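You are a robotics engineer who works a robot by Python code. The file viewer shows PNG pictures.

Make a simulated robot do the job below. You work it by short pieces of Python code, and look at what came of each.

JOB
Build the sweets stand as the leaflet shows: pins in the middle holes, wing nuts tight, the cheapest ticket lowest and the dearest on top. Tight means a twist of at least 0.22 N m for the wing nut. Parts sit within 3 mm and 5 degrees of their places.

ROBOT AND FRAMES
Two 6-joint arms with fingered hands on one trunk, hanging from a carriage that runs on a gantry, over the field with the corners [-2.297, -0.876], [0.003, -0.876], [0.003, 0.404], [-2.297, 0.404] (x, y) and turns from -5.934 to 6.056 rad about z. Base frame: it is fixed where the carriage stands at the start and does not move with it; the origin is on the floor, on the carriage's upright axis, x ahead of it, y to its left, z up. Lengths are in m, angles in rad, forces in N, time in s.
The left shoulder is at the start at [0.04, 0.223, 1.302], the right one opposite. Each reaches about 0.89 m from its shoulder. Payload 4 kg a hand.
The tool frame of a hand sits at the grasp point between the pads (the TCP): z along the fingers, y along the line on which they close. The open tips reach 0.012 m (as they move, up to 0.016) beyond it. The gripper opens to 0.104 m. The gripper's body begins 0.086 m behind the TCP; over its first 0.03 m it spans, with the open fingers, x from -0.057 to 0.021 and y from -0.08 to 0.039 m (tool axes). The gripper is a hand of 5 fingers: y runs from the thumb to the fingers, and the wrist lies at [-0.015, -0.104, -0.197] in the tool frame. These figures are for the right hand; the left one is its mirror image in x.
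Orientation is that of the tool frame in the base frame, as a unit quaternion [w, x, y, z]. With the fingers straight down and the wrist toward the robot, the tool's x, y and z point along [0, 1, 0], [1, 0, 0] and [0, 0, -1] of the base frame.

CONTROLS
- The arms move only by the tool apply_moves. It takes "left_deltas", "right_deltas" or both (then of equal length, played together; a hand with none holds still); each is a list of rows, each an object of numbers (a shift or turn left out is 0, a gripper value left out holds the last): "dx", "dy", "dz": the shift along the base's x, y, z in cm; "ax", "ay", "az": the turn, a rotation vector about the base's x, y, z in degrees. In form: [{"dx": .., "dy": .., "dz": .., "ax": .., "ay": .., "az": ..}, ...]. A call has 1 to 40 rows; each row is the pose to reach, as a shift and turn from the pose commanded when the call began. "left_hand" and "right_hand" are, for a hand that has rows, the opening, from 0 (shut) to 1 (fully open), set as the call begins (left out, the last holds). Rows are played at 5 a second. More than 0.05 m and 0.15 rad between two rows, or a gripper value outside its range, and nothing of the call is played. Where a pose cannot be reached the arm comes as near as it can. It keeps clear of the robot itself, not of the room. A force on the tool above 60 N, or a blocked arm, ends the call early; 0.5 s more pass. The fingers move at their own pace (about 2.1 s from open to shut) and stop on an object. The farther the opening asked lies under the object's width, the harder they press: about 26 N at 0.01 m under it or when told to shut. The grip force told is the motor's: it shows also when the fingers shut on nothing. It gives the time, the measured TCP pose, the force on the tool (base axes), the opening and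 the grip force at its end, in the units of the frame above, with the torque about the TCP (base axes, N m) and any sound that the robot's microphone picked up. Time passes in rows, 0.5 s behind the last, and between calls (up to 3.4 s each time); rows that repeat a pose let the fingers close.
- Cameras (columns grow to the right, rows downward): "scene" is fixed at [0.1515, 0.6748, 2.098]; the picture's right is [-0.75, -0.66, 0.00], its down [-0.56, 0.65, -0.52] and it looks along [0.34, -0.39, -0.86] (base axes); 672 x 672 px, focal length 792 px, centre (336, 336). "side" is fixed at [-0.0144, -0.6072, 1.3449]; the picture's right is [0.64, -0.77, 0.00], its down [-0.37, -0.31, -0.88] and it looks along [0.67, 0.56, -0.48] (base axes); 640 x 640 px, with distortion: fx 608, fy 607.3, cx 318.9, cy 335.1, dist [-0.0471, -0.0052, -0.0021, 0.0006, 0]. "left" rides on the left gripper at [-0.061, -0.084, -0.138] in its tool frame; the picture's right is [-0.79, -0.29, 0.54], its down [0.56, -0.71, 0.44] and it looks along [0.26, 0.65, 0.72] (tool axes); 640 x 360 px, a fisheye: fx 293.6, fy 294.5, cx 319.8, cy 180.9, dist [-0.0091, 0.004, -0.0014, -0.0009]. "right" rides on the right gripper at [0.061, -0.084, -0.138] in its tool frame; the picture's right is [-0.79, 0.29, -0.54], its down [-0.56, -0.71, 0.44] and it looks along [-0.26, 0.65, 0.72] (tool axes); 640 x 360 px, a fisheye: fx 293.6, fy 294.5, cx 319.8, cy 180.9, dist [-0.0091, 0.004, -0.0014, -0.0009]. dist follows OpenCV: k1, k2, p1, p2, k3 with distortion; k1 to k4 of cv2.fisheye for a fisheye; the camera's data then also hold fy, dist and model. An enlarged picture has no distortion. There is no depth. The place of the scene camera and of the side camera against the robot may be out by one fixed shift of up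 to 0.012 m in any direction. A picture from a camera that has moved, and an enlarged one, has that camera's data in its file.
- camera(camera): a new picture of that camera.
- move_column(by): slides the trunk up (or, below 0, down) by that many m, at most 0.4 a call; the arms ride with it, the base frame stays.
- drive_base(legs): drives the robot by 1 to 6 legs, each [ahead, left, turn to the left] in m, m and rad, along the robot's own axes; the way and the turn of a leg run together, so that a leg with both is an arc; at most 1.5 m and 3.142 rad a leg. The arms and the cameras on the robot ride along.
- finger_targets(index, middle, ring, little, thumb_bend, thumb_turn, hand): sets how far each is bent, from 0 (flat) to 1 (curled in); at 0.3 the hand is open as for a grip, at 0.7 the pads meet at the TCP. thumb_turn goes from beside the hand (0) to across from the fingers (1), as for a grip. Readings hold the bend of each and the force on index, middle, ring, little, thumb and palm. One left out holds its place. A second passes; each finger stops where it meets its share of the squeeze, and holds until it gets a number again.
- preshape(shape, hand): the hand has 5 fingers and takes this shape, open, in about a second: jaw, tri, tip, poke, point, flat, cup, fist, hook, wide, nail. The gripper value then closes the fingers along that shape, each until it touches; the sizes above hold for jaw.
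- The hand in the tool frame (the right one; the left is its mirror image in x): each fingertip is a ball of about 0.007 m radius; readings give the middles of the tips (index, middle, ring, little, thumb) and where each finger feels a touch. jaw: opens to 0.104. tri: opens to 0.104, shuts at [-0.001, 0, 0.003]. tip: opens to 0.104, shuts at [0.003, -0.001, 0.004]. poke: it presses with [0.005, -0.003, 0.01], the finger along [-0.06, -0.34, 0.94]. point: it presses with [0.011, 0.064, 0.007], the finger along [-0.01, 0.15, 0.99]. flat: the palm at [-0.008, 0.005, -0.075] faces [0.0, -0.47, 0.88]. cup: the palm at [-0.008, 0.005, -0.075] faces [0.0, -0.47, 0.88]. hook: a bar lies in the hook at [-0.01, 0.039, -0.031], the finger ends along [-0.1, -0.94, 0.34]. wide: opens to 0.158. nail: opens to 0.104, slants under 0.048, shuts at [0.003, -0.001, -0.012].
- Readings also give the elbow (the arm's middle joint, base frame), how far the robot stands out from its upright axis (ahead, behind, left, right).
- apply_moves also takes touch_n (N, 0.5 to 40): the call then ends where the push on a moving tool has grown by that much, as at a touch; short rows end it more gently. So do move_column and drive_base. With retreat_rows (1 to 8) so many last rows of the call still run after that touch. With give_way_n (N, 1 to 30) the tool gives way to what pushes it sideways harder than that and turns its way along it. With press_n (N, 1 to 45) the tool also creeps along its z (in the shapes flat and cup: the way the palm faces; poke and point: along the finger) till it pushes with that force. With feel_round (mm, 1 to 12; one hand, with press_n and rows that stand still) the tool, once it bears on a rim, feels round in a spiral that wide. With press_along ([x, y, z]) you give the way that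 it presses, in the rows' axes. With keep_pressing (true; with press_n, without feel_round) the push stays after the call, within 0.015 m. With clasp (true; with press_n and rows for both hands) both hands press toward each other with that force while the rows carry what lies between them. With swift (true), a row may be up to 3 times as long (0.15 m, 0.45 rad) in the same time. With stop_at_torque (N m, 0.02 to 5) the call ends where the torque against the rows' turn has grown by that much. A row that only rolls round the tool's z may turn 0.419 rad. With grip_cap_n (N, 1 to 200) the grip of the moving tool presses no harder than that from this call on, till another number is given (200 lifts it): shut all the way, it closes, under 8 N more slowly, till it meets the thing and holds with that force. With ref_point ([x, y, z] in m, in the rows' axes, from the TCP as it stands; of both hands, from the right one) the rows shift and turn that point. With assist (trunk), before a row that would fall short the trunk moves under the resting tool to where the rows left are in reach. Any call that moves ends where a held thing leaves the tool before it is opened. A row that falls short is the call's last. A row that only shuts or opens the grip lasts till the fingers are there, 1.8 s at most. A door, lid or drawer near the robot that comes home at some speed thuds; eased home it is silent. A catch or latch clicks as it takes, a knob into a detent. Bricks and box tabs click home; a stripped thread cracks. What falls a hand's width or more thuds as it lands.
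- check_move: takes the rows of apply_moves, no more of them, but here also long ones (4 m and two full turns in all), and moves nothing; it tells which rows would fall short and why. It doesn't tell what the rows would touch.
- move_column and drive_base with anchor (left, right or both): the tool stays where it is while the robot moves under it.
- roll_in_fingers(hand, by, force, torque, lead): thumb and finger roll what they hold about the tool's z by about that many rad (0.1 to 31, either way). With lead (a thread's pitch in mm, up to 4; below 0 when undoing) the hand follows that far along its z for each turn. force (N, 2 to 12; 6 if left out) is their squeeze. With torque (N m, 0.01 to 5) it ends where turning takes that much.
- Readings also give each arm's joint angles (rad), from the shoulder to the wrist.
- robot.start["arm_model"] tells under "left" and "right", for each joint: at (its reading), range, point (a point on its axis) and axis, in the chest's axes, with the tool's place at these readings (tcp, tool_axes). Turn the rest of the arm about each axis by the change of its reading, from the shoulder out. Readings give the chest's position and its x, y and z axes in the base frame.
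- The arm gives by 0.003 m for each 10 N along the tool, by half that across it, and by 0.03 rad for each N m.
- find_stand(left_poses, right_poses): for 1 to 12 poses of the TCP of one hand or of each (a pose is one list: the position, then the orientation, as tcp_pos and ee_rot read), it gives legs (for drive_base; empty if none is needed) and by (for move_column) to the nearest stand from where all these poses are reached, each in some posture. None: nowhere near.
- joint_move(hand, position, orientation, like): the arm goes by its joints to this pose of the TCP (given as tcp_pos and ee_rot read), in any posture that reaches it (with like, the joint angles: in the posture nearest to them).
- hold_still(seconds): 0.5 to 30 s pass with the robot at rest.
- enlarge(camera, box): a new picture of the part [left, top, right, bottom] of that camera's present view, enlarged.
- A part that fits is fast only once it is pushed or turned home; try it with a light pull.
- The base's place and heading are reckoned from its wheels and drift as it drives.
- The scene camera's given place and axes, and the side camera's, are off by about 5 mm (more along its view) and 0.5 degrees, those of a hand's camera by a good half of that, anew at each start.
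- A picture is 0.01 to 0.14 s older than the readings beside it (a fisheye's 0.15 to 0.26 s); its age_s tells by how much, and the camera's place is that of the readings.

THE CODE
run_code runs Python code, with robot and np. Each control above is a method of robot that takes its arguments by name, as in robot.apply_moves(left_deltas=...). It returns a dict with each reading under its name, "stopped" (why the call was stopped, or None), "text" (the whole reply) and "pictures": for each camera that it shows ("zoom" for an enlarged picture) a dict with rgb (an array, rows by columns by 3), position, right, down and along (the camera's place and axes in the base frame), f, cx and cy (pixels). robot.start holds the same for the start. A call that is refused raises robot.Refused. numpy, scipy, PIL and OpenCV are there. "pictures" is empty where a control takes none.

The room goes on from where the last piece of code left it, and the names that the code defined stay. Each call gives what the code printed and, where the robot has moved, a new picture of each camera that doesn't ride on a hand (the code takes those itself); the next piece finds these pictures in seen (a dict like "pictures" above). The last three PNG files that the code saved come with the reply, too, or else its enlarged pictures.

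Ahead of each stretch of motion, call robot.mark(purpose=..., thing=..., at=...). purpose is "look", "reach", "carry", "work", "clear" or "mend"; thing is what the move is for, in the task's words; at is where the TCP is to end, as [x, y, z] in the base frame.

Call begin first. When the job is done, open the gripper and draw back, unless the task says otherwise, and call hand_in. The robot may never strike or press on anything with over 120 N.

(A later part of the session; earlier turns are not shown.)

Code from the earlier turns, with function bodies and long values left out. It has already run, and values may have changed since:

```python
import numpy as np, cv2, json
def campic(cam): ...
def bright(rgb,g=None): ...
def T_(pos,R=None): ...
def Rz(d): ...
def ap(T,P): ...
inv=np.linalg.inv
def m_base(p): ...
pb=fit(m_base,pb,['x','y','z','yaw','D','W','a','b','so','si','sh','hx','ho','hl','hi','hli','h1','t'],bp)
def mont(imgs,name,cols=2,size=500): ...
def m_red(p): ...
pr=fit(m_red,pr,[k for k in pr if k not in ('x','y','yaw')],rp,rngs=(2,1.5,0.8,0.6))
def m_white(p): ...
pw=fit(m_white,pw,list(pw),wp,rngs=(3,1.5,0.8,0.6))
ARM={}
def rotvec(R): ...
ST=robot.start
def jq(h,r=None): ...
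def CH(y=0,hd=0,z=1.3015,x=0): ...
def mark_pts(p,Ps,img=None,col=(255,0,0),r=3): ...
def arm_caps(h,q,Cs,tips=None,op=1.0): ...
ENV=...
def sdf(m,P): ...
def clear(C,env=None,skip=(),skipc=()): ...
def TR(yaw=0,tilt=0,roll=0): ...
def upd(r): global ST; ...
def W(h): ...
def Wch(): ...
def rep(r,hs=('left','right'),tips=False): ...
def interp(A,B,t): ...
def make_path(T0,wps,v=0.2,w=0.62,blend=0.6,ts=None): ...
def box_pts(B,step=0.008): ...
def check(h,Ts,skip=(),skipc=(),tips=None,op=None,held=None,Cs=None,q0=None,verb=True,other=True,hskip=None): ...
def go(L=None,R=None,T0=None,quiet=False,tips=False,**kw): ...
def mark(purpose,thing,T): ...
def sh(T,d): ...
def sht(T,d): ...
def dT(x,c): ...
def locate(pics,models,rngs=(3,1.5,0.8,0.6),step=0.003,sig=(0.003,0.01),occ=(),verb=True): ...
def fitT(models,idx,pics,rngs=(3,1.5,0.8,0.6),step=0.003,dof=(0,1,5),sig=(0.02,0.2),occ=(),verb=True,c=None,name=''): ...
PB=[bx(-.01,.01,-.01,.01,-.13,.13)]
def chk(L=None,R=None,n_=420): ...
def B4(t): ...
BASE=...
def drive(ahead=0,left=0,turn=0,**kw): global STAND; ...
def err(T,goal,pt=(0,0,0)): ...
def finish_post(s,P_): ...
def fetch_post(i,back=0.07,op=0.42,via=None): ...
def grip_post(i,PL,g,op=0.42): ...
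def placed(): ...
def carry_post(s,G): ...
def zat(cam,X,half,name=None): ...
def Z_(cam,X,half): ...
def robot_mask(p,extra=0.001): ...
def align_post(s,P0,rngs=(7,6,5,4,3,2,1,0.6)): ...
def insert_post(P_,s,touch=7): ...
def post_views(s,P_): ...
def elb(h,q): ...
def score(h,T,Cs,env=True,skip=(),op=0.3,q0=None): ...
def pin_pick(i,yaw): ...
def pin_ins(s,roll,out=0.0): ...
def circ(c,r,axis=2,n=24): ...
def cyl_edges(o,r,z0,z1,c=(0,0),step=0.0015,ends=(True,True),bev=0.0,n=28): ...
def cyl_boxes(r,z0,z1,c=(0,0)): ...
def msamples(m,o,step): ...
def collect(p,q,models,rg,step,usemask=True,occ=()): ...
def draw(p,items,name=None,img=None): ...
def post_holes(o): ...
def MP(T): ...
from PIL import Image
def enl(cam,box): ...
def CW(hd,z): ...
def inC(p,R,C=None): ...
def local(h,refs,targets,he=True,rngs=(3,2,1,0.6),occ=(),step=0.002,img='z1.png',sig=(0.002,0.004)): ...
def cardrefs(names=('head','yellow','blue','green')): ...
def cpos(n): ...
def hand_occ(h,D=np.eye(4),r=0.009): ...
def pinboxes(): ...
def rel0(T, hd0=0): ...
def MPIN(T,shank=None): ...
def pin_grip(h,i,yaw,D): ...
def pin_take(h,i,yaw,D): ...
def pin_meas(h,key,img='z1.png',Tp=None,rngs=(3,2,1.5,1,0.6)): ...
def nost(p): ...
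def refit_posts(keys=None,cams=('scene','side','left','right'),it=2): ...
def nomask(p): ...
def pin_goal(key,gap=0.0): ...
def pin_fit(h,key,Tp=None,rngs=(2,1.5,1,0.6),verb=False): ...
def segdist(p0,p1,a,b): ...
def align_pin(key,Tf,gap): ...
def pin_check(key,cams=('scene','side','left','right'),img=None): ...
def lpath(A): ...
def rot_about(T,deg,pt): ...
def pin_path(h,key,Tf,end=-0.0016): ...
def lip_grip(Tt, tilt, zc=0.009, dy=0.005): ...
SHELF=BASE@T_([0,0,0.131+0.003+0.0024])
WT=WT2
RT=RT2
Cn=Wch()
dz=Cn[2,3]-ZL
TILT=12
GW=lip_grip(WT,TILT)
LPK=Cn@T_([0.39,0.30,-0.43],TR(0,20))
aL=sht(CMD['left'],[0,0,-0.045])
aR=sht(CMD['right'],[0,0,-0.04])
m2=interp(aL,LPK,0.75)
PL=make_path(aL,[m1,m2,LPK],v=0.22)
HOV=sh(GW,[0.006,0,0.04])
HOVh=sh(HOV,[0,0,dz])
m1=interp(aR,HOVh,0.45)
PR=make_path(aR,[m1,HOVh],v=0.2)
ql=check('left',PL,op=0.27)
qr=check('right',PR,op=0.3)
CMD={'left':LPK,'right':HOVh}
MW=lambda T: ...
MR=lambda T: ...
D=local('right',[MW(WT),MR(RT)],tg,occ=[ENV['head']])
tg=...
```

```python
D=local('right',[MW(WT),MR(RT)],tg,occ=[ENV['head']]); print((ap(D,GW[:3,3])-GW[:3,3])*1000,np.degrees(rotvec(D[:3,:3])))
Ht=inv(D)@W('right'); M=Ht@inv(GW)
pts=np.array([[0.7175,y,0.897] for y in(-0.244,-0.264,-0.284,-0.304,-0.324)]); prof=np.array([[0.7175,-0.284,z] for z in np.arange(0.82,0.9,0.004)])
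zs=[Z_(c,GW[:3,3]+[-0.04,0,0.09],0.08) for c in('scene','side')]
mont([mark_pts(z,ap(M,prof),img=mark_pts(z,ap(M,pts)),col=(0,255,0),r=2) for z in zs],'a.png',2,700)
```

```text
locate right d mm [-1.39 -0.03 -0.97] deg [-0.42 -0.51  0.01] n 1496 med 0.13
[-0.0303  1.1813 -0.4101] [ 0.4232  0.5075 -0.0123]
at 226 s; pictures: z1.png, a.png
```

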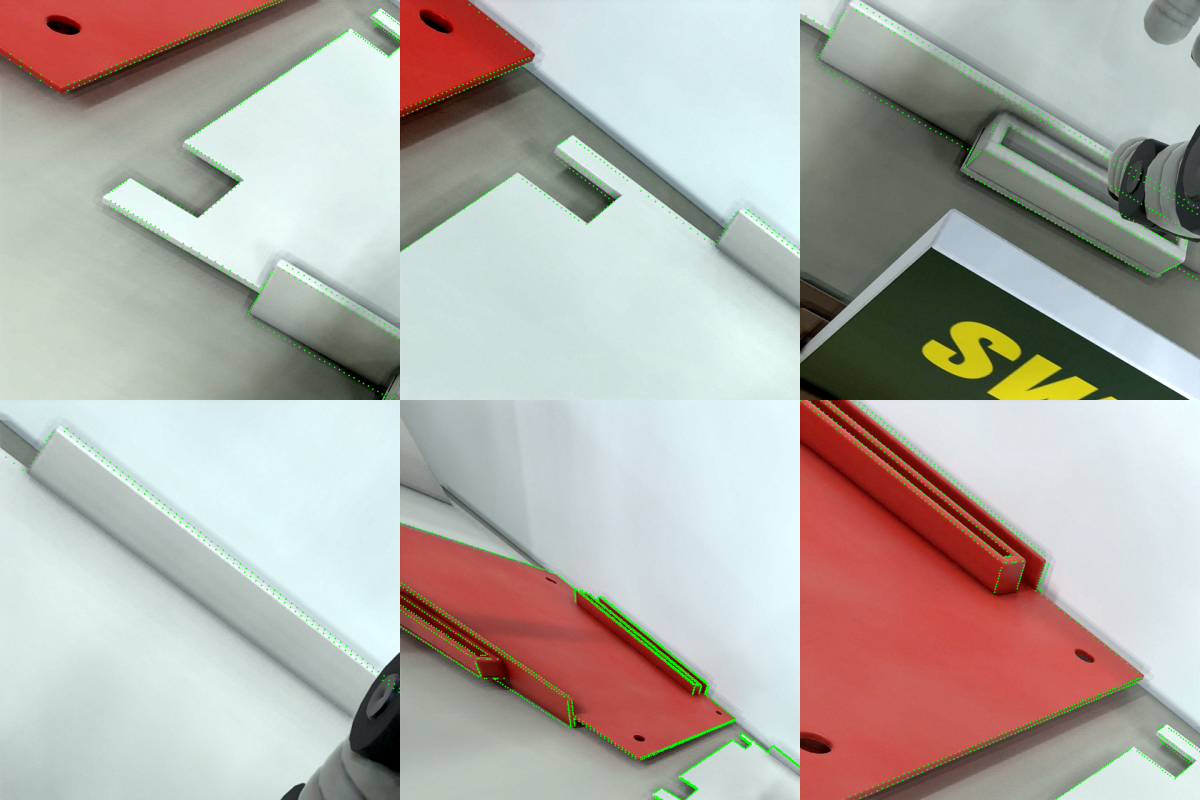

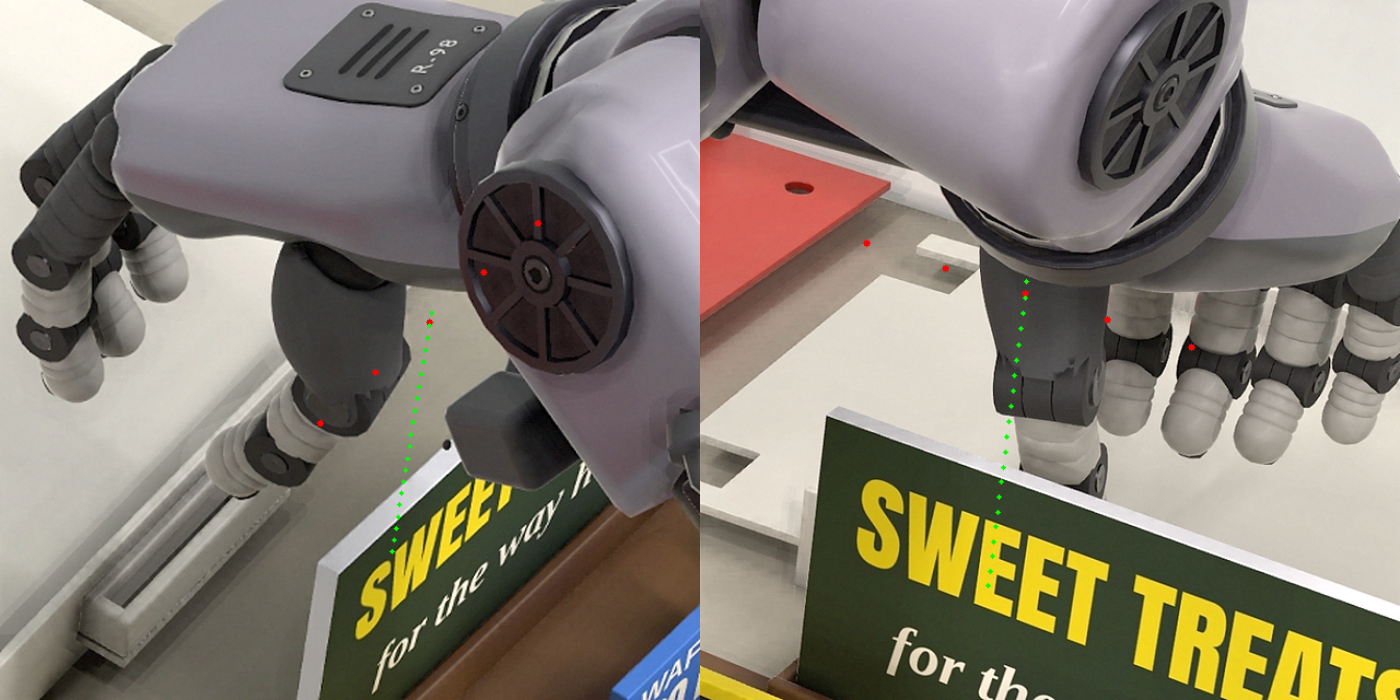

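```python
G=T_(ap(D,GW[:3,3]),GW[:3,:3]); T0=W('right')
P=make_path(T0,[(sh(G,[0.001,0,0.02]),0.06),(G,0.04)],blend=0.4)
mark('reach','white shelf',G); r=go(R=P,touch_n=5,quiet=True); print(r['stopped'])
if not r['stopped']:
    r=go(R=[G]*4,T0={'right':G},right_hand=0.0,tips=True); CMD['right']=G
mont([bright(Z_(c,GW[:3,3]+[0,0,0.01],0.05)['rgb']) for c in('scene','right')],'a.png',2,640)
```

```text
None
t 230.3 stopped: None
  right [ 0.7796 -0.2811  0.8229] F [-0.6, 0.9, 0.9] M [-0.03, 0.11, 0.07] w 0.0094 grip 26.2 jaw ff [13.8, 7.1, 3.8, 0.0, 25.7, 0.1]
   tips [[0.0065, 0.0115, 0.0042], [-0.0097, 0.0119, 0.0036], [-0.0272, 0.0134, 0.0002], [-0.0442, 0.0061, -0.0123], [-0.0001, -0.0147, 0.0021]] bend [0.66, 0.66, 0.66, 0.71, 0.64, 1.0]
   right_touch: [[0.0062, 0.0079, 0.0032], [-0.0094, 0.008, 0.0033], [-0.0265, 0.0075, -0.0011], -, [0.0006, -0.01, 0.0026]] | right joints allow a turn about the tool's z of: [1.222, -0.349]
at 230 s; pictures: scene, side, a.png
```

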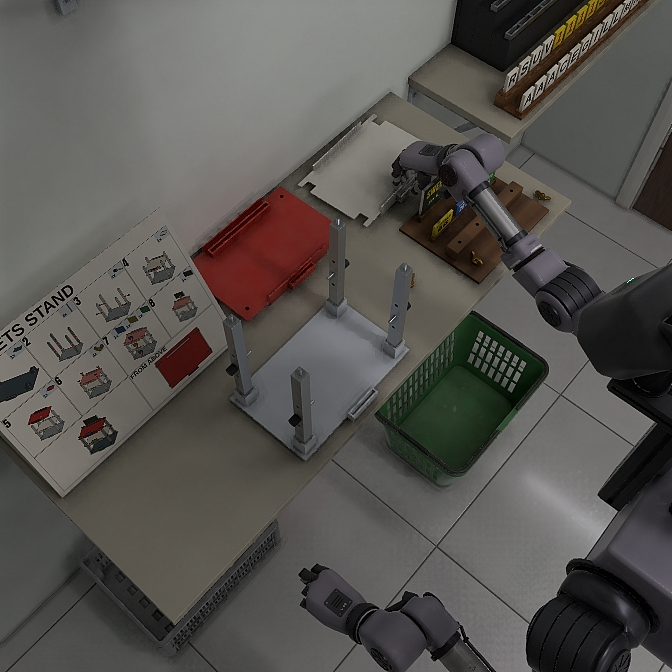

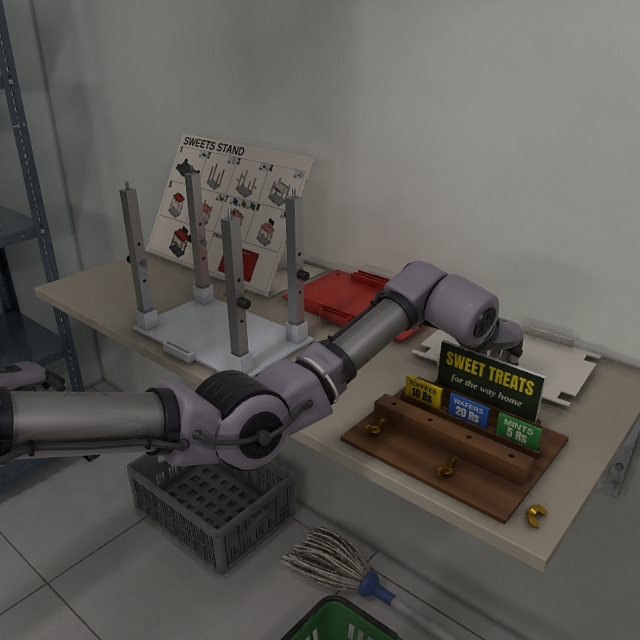

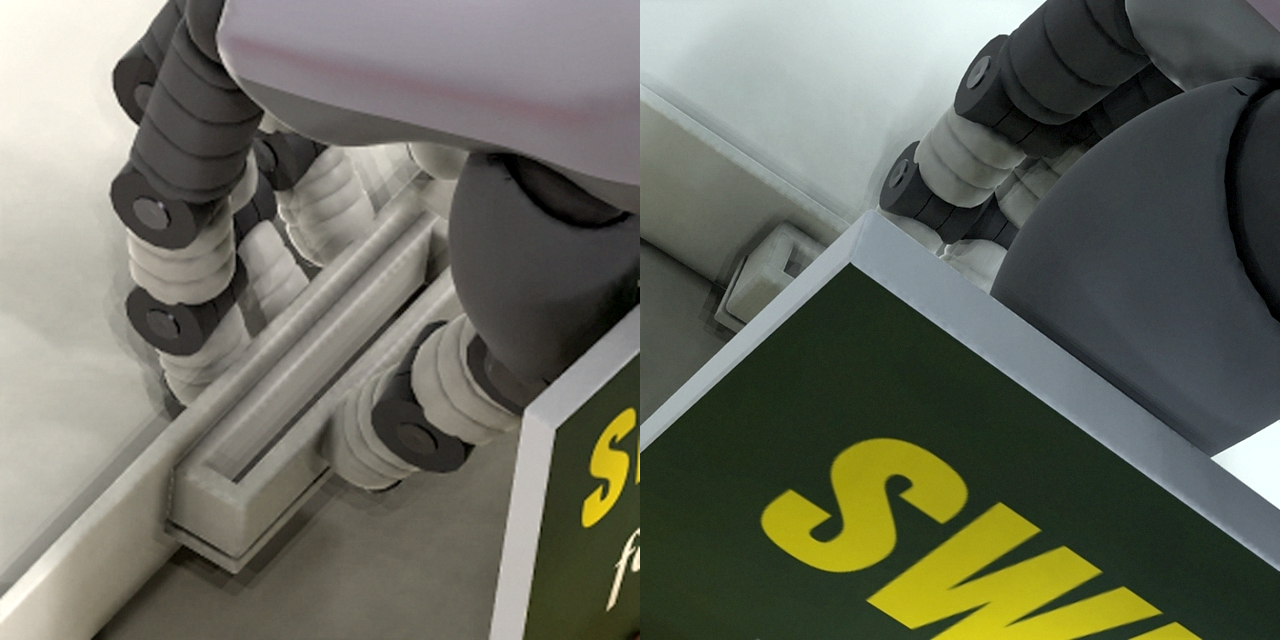

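```python
L1=sh(G,[0,0,0.03]); mark('carry','white shelf',lip_grip(SHELF,TILT))
r=go(R=make_path(G,[(L1,0.03)],blend=0.4)+[L1]*2,T0={'right':G},tips=True); CMD['right']=L1
def tray_fit(M,Tg,dof=range(6),rngs=(4,3,2,1,0.6),cams=('scene','side'),occ=(),img='a.png',sig=(0.005,0.05)):
    zs=[z for z in (Z_(c,ap(Tg,p),0.07) for c in cams for p in([-0.07,0.11,0],[0.07,0.11,0],[0.07,-0.11,0],[-0.07,-0.11,0])) if z is not None]
    T=fitT([M(Tg)],[0],zs,rngs=rngs,dof=dof,sig=sig,occ=occ,name='tray')
    if img: mont([draw(z,[M(T)]+list(occ)) for z in zs],img,4,400)
    return T
mont([bright(Z_(c,WT[:3,3]+[0,0,0.02],0.17)['rgb']) for c in('scene','side')],'b.png',2,640)
```

```text
t 233.0 stopped: None
  right [ 0.7801 -0.2818  0.8531] F [0.1, 0.6, -2.8] M [0.02, 0.26, -0.01] w 0.0083 grip 26.1 jaw ff [16.1, 7.6, 3.6, 0.1, 26.9, 0.0]
   tips [[0.007, 0.0131, 0.0049], [-0.0091, 0.0127, 0.0037], [-0.0272, 0.0134, 0.0002], [-0.0442, 0.0061, -0.0123], [0.0013, -0.0138, 0.0023]] bend [0.64, 0.65, 0.66, 0.71, 0.64, 1.0]
   right_touch: [[0.0076, 0.0092, 0.0039], [-0.0105, 0.0077, 0.003], [-0.0263, 0.0072, -0.0015], -, [0.0007, -0.0092, 0.0038]] | right joints allow a turn about the tool's z of: [1.222, -0.349]
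at 233 s; pictures: scene, side, b.png
```

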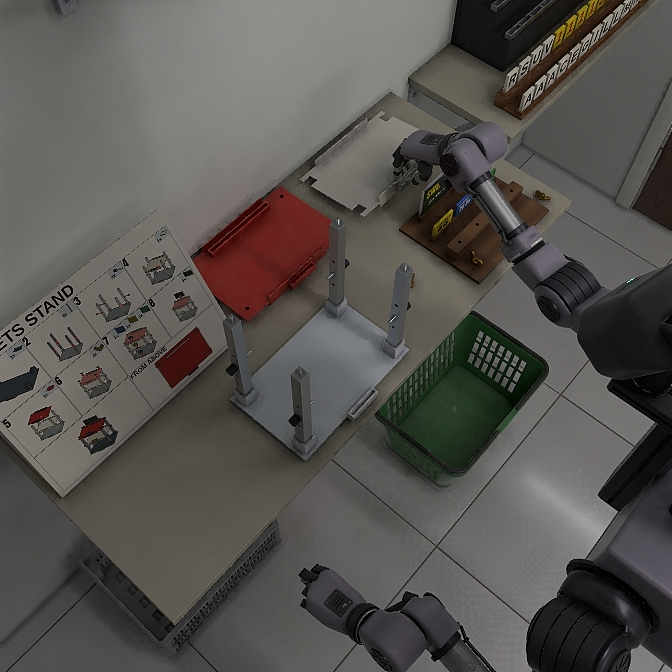

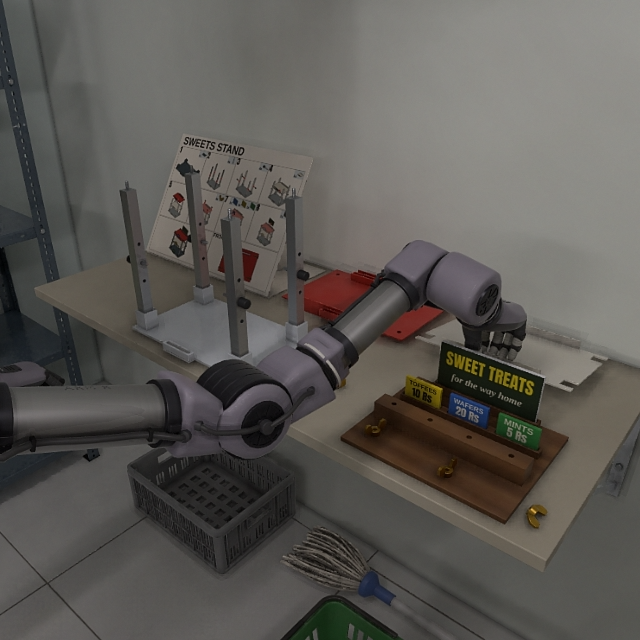

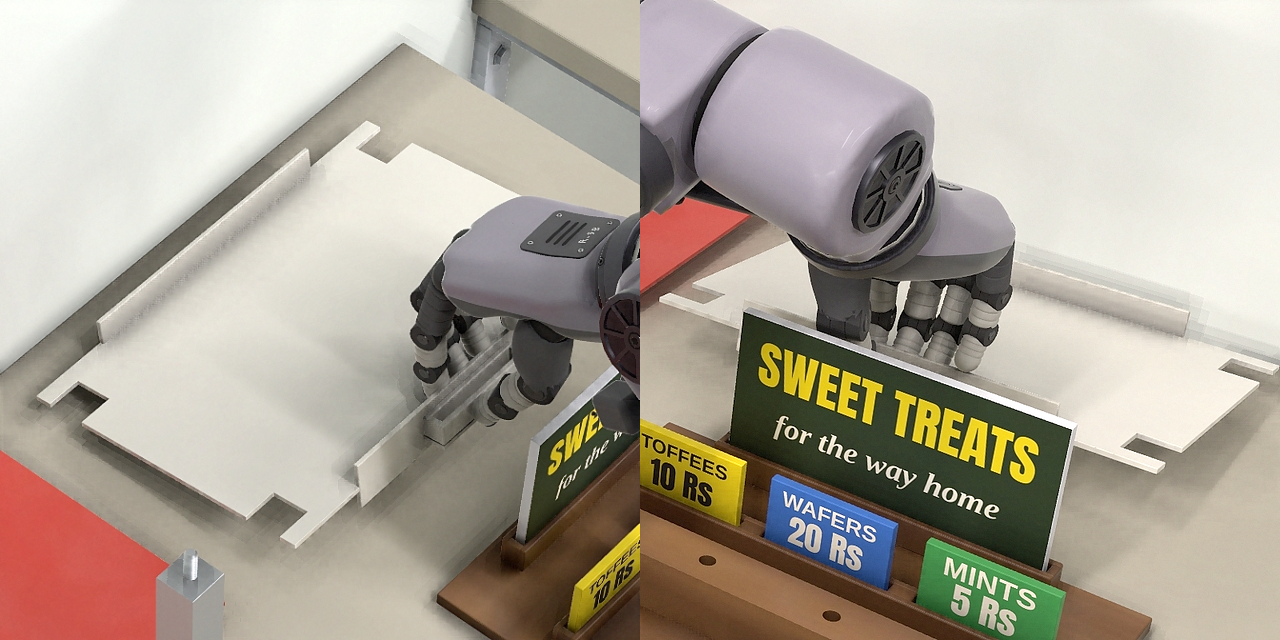

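```python
piv=ap(WT,[-0.099,0,0.009])
def sagged(T,deg): return T@dT(np.r_[0,0,0,0,np.radians(deg),0],np.array([-0.099,0,0.009]))
Tt=tray_fit(MW,sagged(sh(WT,[0,0,0.029]),6),rngs=(8,6,4,3,2,1,0.6),occ=[ENV['head']])
err(Tt,WT); print('back lip corners z',ap(Tt,[[0.093,0.085,-0.0145],[0.093,-0.085,-0.0145]])[:,2])
```

```text
fit tray d mm [-0.91 -7.29 -3.05] deg [-1.6   2.36 -4.15] n [99, 124, 74, 23, 102, 70, 212, 221] med 0.07 in 0.98
  off at point (mm, goal axes) [-2.8  -7.23 15.65] rot deg [-1.25  8.44 -4.22]
back lip corners z [0.799  0.8037]
at 233 s; pictures: a.png
```

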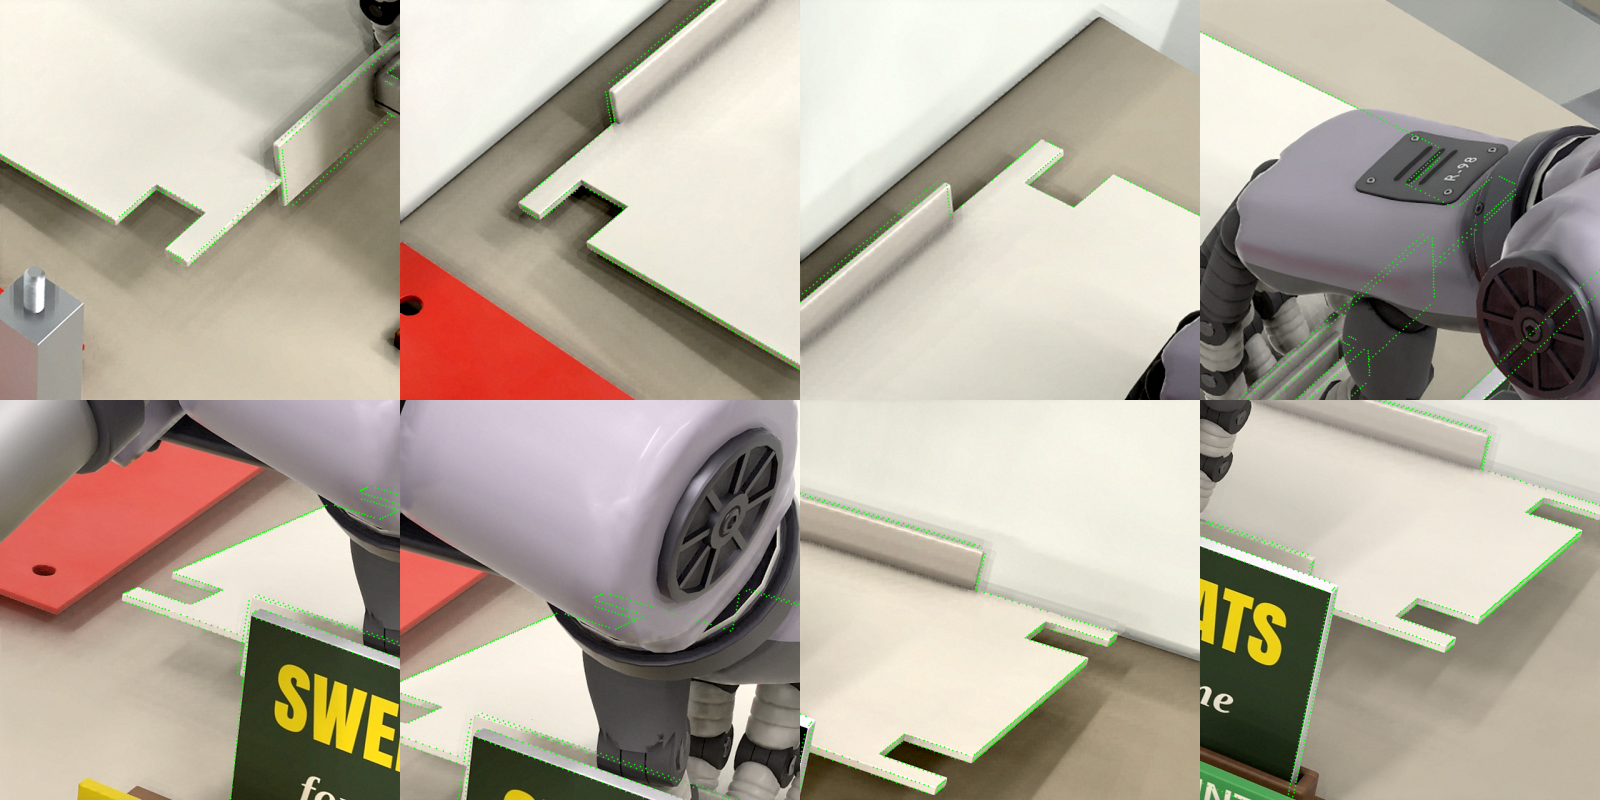

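```python
GT=inv(inv(D)@CMD['right'])@Tt   # tray in the hand
goal=T_([0,0,0],Rz(0.7)); goal[:3,3]=ap(inv(D)@CMD['right'],[0,0,0])+[0,0,0.065]-goal[:3,:3]@inv(GT)[:3,3]
L2=D@goal@inv(GT); mid=interp(CMD['right'],L2,0.2); mid[2,3]=CMD['right'][2,3]+0.03
P=make_path(CMD['right'],[(mid,0.05),(L2,0.04)],w=0.2)+[L2]
del ENV['white']
check('right',P,held=(m_white(pw)[0],GT))
r=go(R=P,T0=CMD,tips=True); CMD['right']=L2
Tt2=tray_fit(MW,goal,rngs=(8,6,4,3,2,1,0.6),occ=[ENV['head']]); err(Tt2,goal)
```

```text
right 12 rows; margin 0.51 maxdq 0.03 clear (0.011, 'head', 'th', 0) self (0.336, 'upper', 'upper', 0) held (0.0, 'table', 0) q [ 1.08  0.3   1.05  0.41 -1.16 -0.22]
t 235.6 stopped: None
  right [ 0.7811 -0.2816  0.9171] F [-0.9, 1.2, -2.8] M [0.01, 0.25, 0.0] w 0.0085 grip 26.4 jaw ff [17.3, 7.3, 4.1, 0.0, 28.5, 0.0]
   tips [[0.007, 0.0131, 0.0049], [-0.0106, 0.0119, 0.0043], [-0.0273, 0.012, 0.0], [-0.0442, 0.0061, -0.0123], [0.0013, -0.0138, 0.0023]] bend [0.64, 0.66, 0.66, 0.71, 0.64, 1.0]
   right_touch: [[0.0069, 0.0086, 0.004], [-0.0104, 0.0082, 0.0028], [-0.0266, 0.0074, -0.0023], -, [-0.0001, -0.0098, 0.0029]] | right joints allow a turn about the tool's z of: [1.571, -0.524]
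  fit tray d mm [-0.79 -2.81 -0.71] deg [-0.16  0.57 -1.02] n [80, 113, 69, 29, 78, 29, 162, 206] med 0.08 in 0.95
  off at point (mm, goal axes) [-0.82 -2.8  -0.71] rot deg [-0.15  0.57 -1.02]
at 236 s; pictures: scene, side, a.png
```

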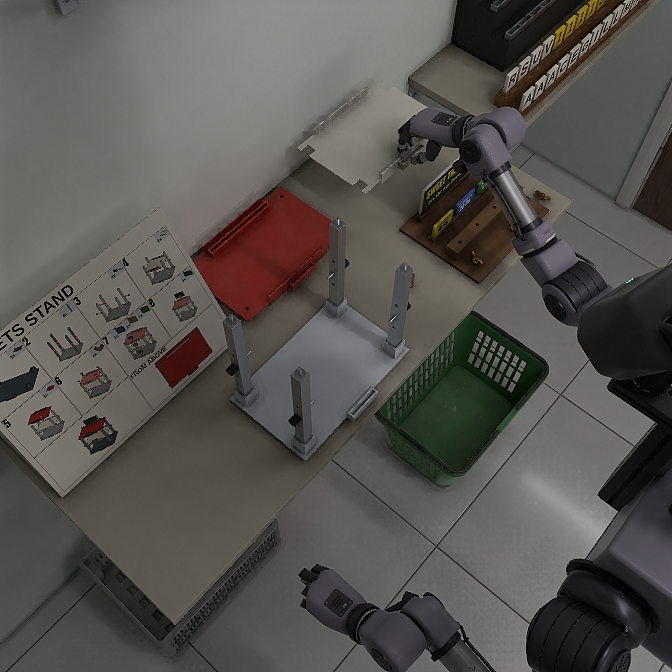

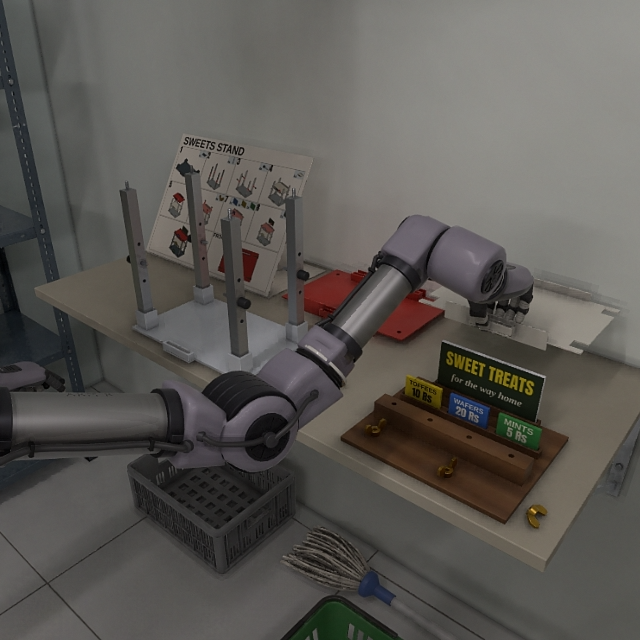

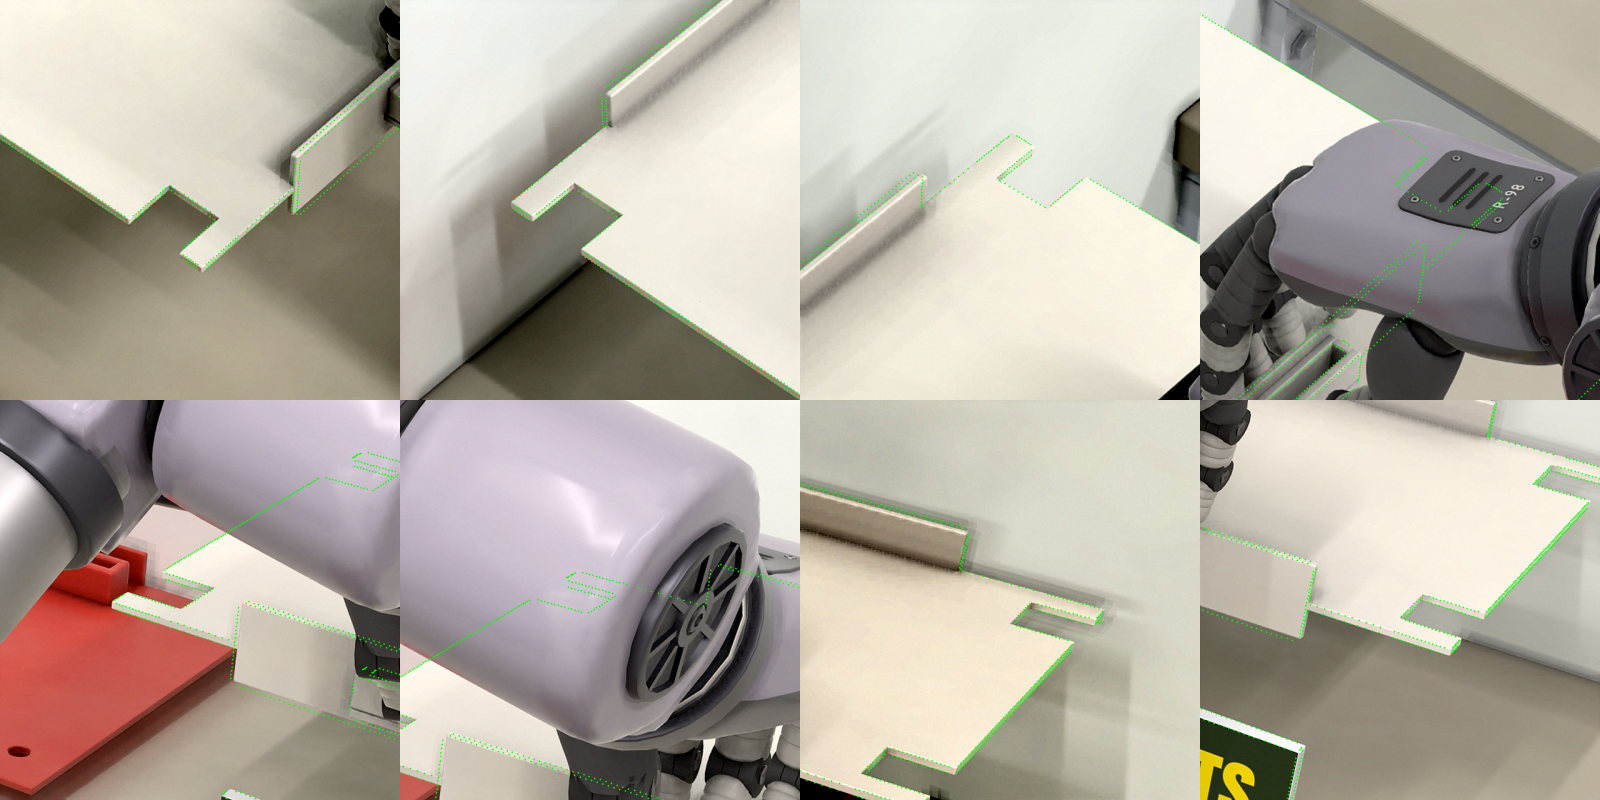

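```python
GT=inv(inv(D)@CMD['right'])@Tt2
ks=['P--','P+-','P++','P-+']
SHELF=T_(np.r_[np.mean([ENV[k][1][:3,3] for k in ks],0)[:2],0.9375-0.0005+0.003+0.0024],BASE[:3,:3]); print(SHELF[:3,3])
UP=0.23; Cn=Wch(); WB=m_white(pw)[0]
HI=sh(SHELF,[0,0,1.103-SHELF[2,3]])@inv(GT); LO=SHELF@inv(GT); print(HI[:3,3],LO[:3,3])
for cx in(-0.12,-0.16,-0.2):
  for cy in(0.32,0.36,0.39):
    C=CH(cy,0.5,Cn[2,3]+UP,cx); print(cx,cy,[score('right',T,C,env=False,q0=jq('right'))[0] for T in(HI,LO)],clear(arm_caps('left',jq('left'),C,op=0.3)))
leg=np.array([-0.17,0.25,0])
for s in np.linspace(0,1,6):
    C=sh(Cn,leg*s+[0,0,UP]); T=sh(Tt2,leg*s+[0,0,UP]); print(round(s,1),clear(arm_caps('right',jq('right'),C,ST['right_fingertips'])),min((round(float(sdf(m,ap(T,box_pts(WB))).min()),3),n) for n,m in ENV.items()))
```

```text
[0.6259 0.1604 0.9424]
[0.5257 0.1649 1.1146] [0.5257 0.1649 0.954 ]
-0.12 0.32 [0.04, -0.04] (0.1886, 'shelving', 'wh')
-0.12 0.36 [0.22, 0.25] (0.1486, 'shelving', 'wh')
-0.12 0.39 [0.32, 0.34] (0.1186, 'shelving', 'wh')
-0.16 0.32 [0.13, 0.17] (0.1886, 'shelving', 'wh')
-0.16 0.36 [0.25, 0.27] (0.1486, 'shelving', 'wh')
-0.16 0.39 [0.34, 0.35] (0.1186, 'shelving', 'wh')
-0.2 0.32 [0.17, 0.2] (0.1886, 'shelving', 'wh')
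-0.2 0.36 [0.27, 0.29] (0.1486, 'shelving', 'wh')
-0.2 0.39 [0.35, 0.35] (0.1186, 'shelving', 'wh')
0.0 (0.1903, 'wall', 'f2') (0.029, 'wall')
0.2 (0.2181, 'P--', 'elbow') (0.063, 'wall')
0.4 (0.2052, 'P--', 'elbow') (0.097, 'wall')
0.6 (0.1642, 'P+-', 't0') (0.066, 'P+-')
0.8 (0.1249, 'P+-', 't0') (0.055, 'P+-')
1.0 (0.0886, 'P--', 't4') (0.072, 'P--')
at 236 s; pictures: none, as the robot has not moved
```

```python
mark('carry','white shelf',LO)
r=upd(robot.move_column(by=UP)); rep(r,['right'])
drive(ahead=-0.17,left=0.262)
Tg=W('right')@inv(D@inv(D))@GT
Tt=tray_fit(MW,W('right')@GT,rngs=(8,6,4,3,2,1,0.6),occ=placed()); print(Tt[:3,3],np.degrees(rotvec(Tt[:3,:3])))
Image.fromarray(bright(campic('right')['rgb'])).save('b.png')
```

```text
t 238.9 stopped: None
  right [ 0.7822 -0.2831  1.1483] F [0.4, 0.8, -3.0] M [-0.03, 0.29, 0.01] w 0.0085 grip 25.9 jaw ff [16.8, 7.1, 4.5, 0.0, 28.2, 0.0]
   right_touch: [[0.0071, 0.0078, 0.0027], [-0.0097, 0.0069, 0.0029], [-0.0272, 0.0082, -0.0015], -, [-0.0018, -0.0115, 0.0037]]
t 241.3 stopped: None
  left [0.224  0.6823 0.8696] F [-0.1, 0.4, -0.3] M [0.0, 0.0, -0.02] w 0.0306 grip 0.0 tri ff [0.0, 0.1, 0.0, 0.1, 0.0, 0.0]
  right [ 0.6115 -0.024   1.1486] F [0.2, 0.4, -3.4] M [0.02, 0.27, -0.01] w 0.0085 grip 25.9 jaw ff [16.4, 7.1, 4.5, 0.0, 28.1, 0.0]
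   right_touch: [[0.0066, 0.0087, 0.0026], [-0.0099, 0.0071, 0.0029], [-0.0275, 0.008, -0.0013], -, [-0.0004, -0.0113, 0.0041]]
  odo [-0.1693, 0.3749, 0.004] chest [-0.1688, 0.375, 1.2973] yaw 0.36
  fit tray d mm [-0.04  1.9   5.66] deg [-0.87 -1.66  2.13] n [61, 90, 66, 33, 50, 58, 125, 170] med 0.14 in 0.87
[ 0.7112 -0.0289  1.1405] [-0.1368 -0.4292  1.4485]
at 241 s; pictures: scene, side, a.png, b.png
```

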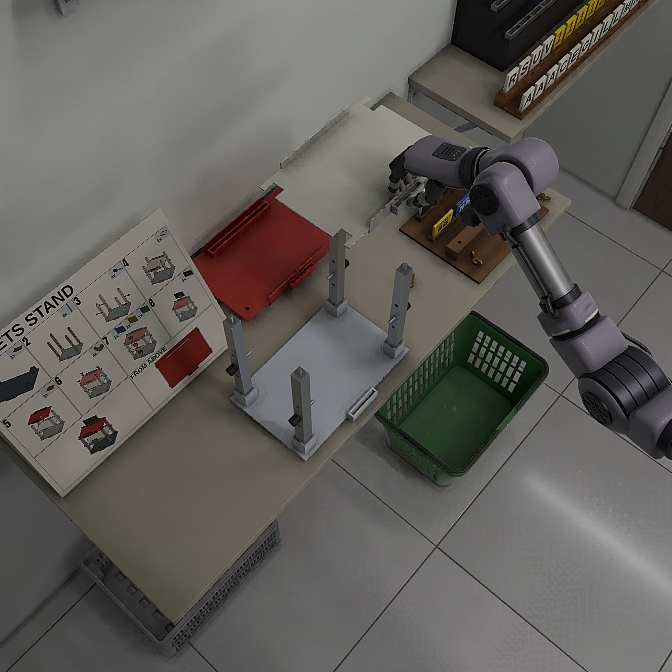

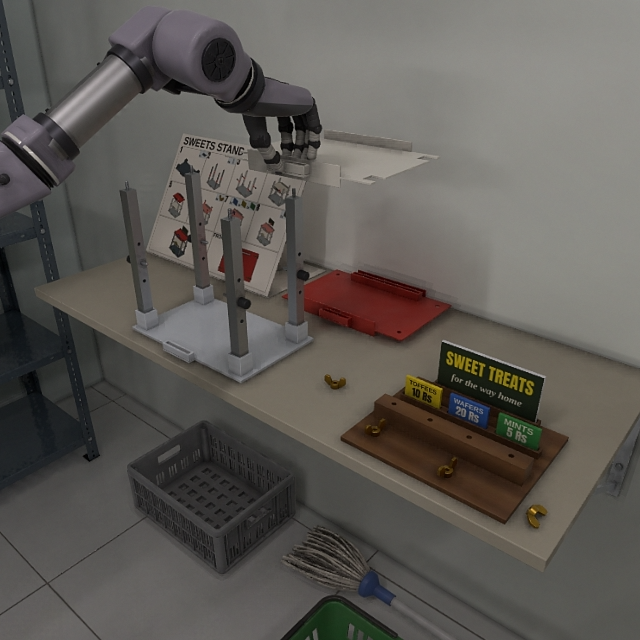

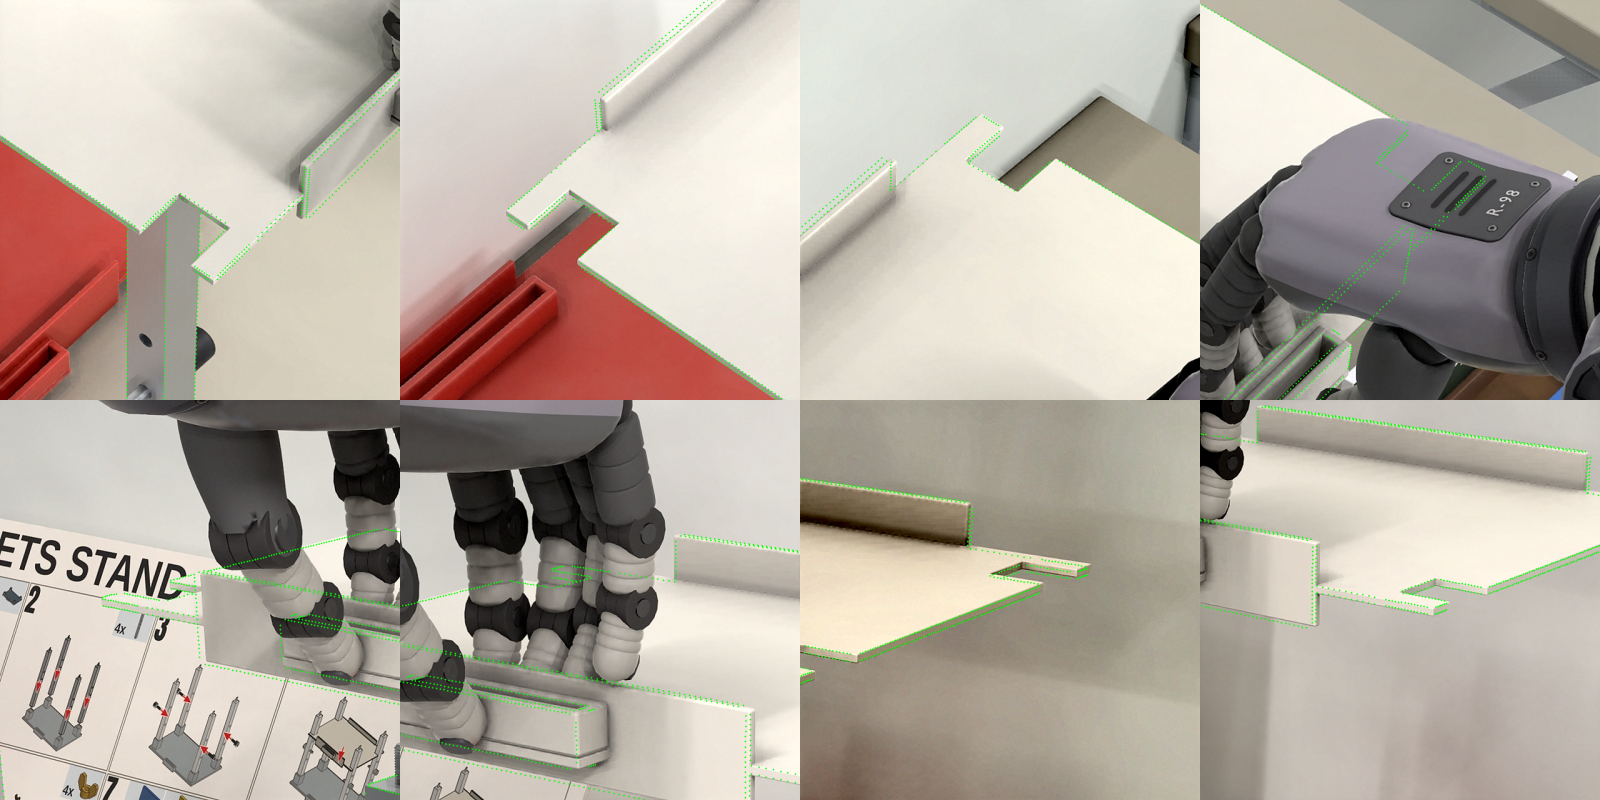

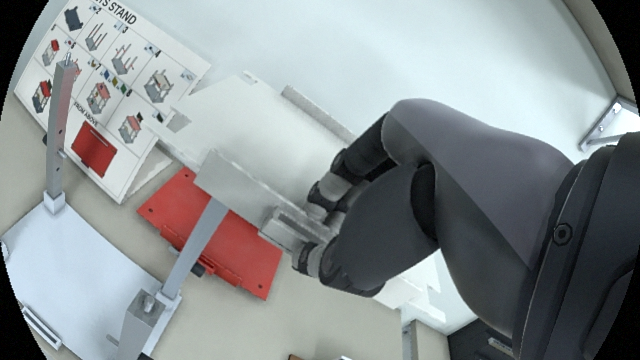

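```python
T0=W('right'); K=lambda T:T@inv(Tt)@T0
up=lambda z:T_(np.r_[SHELF[:2,3],z],SHELF[:3,:3])
P=make_path(T0,[K(up(1.122)),(K(up(1.10)),0.06),(K(up(1.079)),0.035)],v=0.14)+[K(up(1.079))]
q=check('right',P,held=(WB,inv(T0)@Tt))
if q is not None and chk(R=P):
    r=go(R=P); CMD['right']=P[-1]
```

```text
right 17 rows; margin 0.28 maxdq 0.09 clear (0.0482, 'P--', 't4', 3) self (0.325, 'upper', 'wh', 15) held (0.0082, 'P++', 13) q [ 0.68 -0.12  1.65 -0.04 -1.34 -0.04]
  check_move: every row is in reach
t 244.8 stopped: None
  right [0.5275 0.1672 1.089 ] F [0.4, 0.5, -3.3] M [0.0, 0.26, -0.01] w 0.0081 grip 26.3 jaw ff [16.1, 6.7, 3.9, 0.1, 26.9, 0.0]
   right_touch: [[0.0073, 0.0075, 0.0029], [-0.0099, 0.0077, 0.0025], [-0.0259, 0.0068, -0.0015], -, [0.0, -0.0107, 0.0038]] | right joints allow a turn about the tool's z of: [2.443, -2.094]
at 245 s; pictures: scene, side
```

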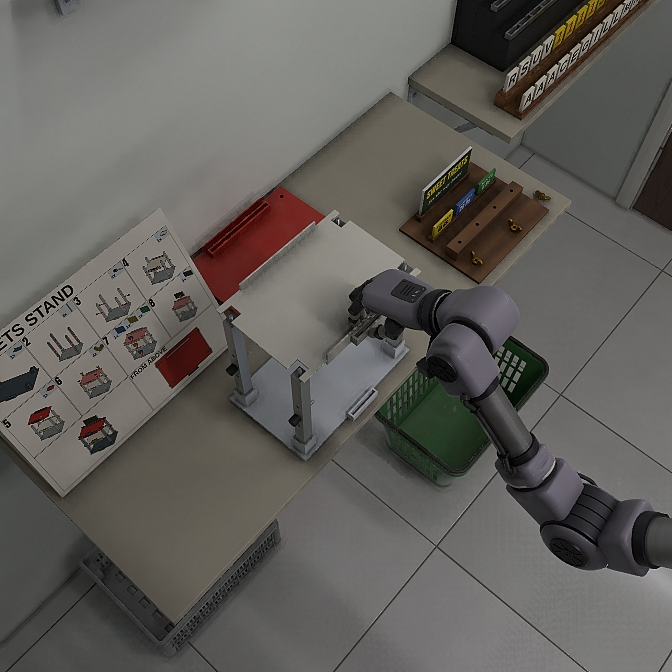

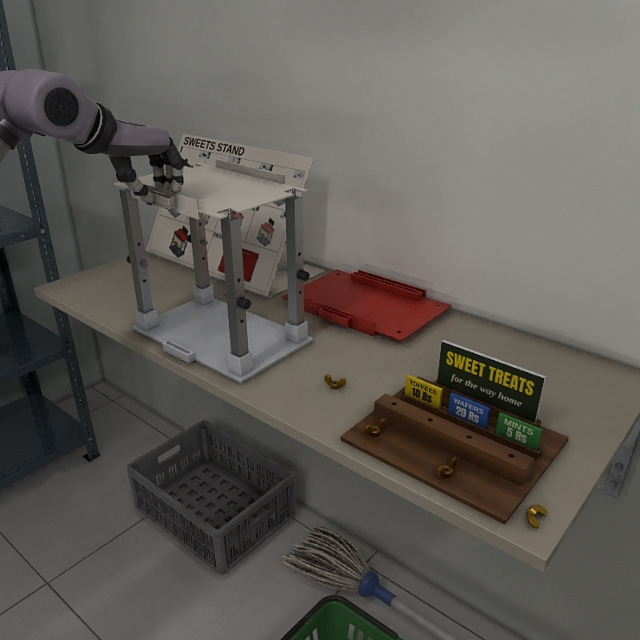

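```python
def top_meas(M,Tg,rngs=(3,2,1,0.6),img='a.png',refit=True,half=0.04):
    allk=['P--','P+-','P++','P-+']; PIC={}
    for c in('scene','side','right'):
        PIC[c]={k:[z for z in (Z_(c,ap(ENV[k][1],[0,0,0.132]),half),Z_(c,ap(ENV[k][1],[0,0,0.04]),0.07)) if z is not None] for k in allk}
    T=Tg
    for it in range(2):
        refs=[MP(ENV[k][1]) for k in allk]; occ=[M(T),m_base(pb)]
        for c in PIC:
            ps=[z for k in allk for z in PIC[c][k]]
            if c in ARM: locate(ps,refs,rngs=(4,3,2,1,0.6) if it==0 else(1,0.6),sig=(0.002,0.004),occ=occ,verb=False)
            else: locate(ps,refs,rngs=(1.2,0.8,0.6),sig=(0.001,0.0005),occ=occ,verb=False)
        if refit:
            for k in allk:
                T2=fitT([MP(ENV[k][1])],[0],[z for c in PIC for z in PIC[c][k]],rngs=(2,1.2,0.6),dof=(0,1,3,4,5),sig=(0.001,0.01),occ=occ+[(PB,ENV[o][1]) for o in allk if o!=k],verb=False); ENV[k]=(ENV[k][0],T2)
        pics=[PIC[c][k][0] for c in PIC for k in allk if PIC[c][k]]
        T=fitT([M(T)],[0],pics,rngs=rngs if it==0 else (1,0.6),dof=range(6),sig=(0.005,0.05),occ=placed(),name='tray',step=0.002)
    print('tray',T[:3,3],'rot',np.round(np.degrees(rotvec(BASE[:3,:3].T@T[:3,:3])),2))
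    for k in allk:
        s=np.array([1 if k[1]=='+' else -1,1 if k[2]=='+' else -1]); X=ap(inv(T),ap(ENV[k][1],[0,0,0.13])); print('  ',k,'post top in tray frame, off nominal (mm)',np.round((X-np.r_[s*[0.07,0.125],0])*1000,1))
    if img: mont([draw(z,[M(T)]+placed()) for z in pics],img,4,420)
    return T
Tt=top_meas(MW,up(1.079),rngs=(5,4,3,2,1,0.6))
```

```text
fit tray d mm [-0.43 -1.47  0.66] deg [ 0.69 -0.35 -1.56] n [32, 13, 73, 103, 112, 123, 50, 56, 115, 0, 82, 117] med 0.09 in 0.95
  fit tray d mm [ 0.   -0.03 -0.07] deg [-0.   -0.02  0.01] n [33, 8, 83, 101, 114, 131, 48, 67, 129, 0, 97, 117] med 0.09 in 0.97
tray [0.6255 0.1589 1.0796] rot [ 0.68 -0.38 -1.55]
   P-- post top in tray frame, off nominal (mm) [  3.4  -1.2 -10.1]
   P+- post top in tray frame, off nominal (mm) [  3.1   2.3 -11. ]
   P++ post top in tray frame, off nominal (mm) [ -3.    2.9 -14.1]
   P-+ post top in tray frame, off nominal (mm) [ -3.5  -0.6 -13.1]
at 245 s; pictures: a.png
```

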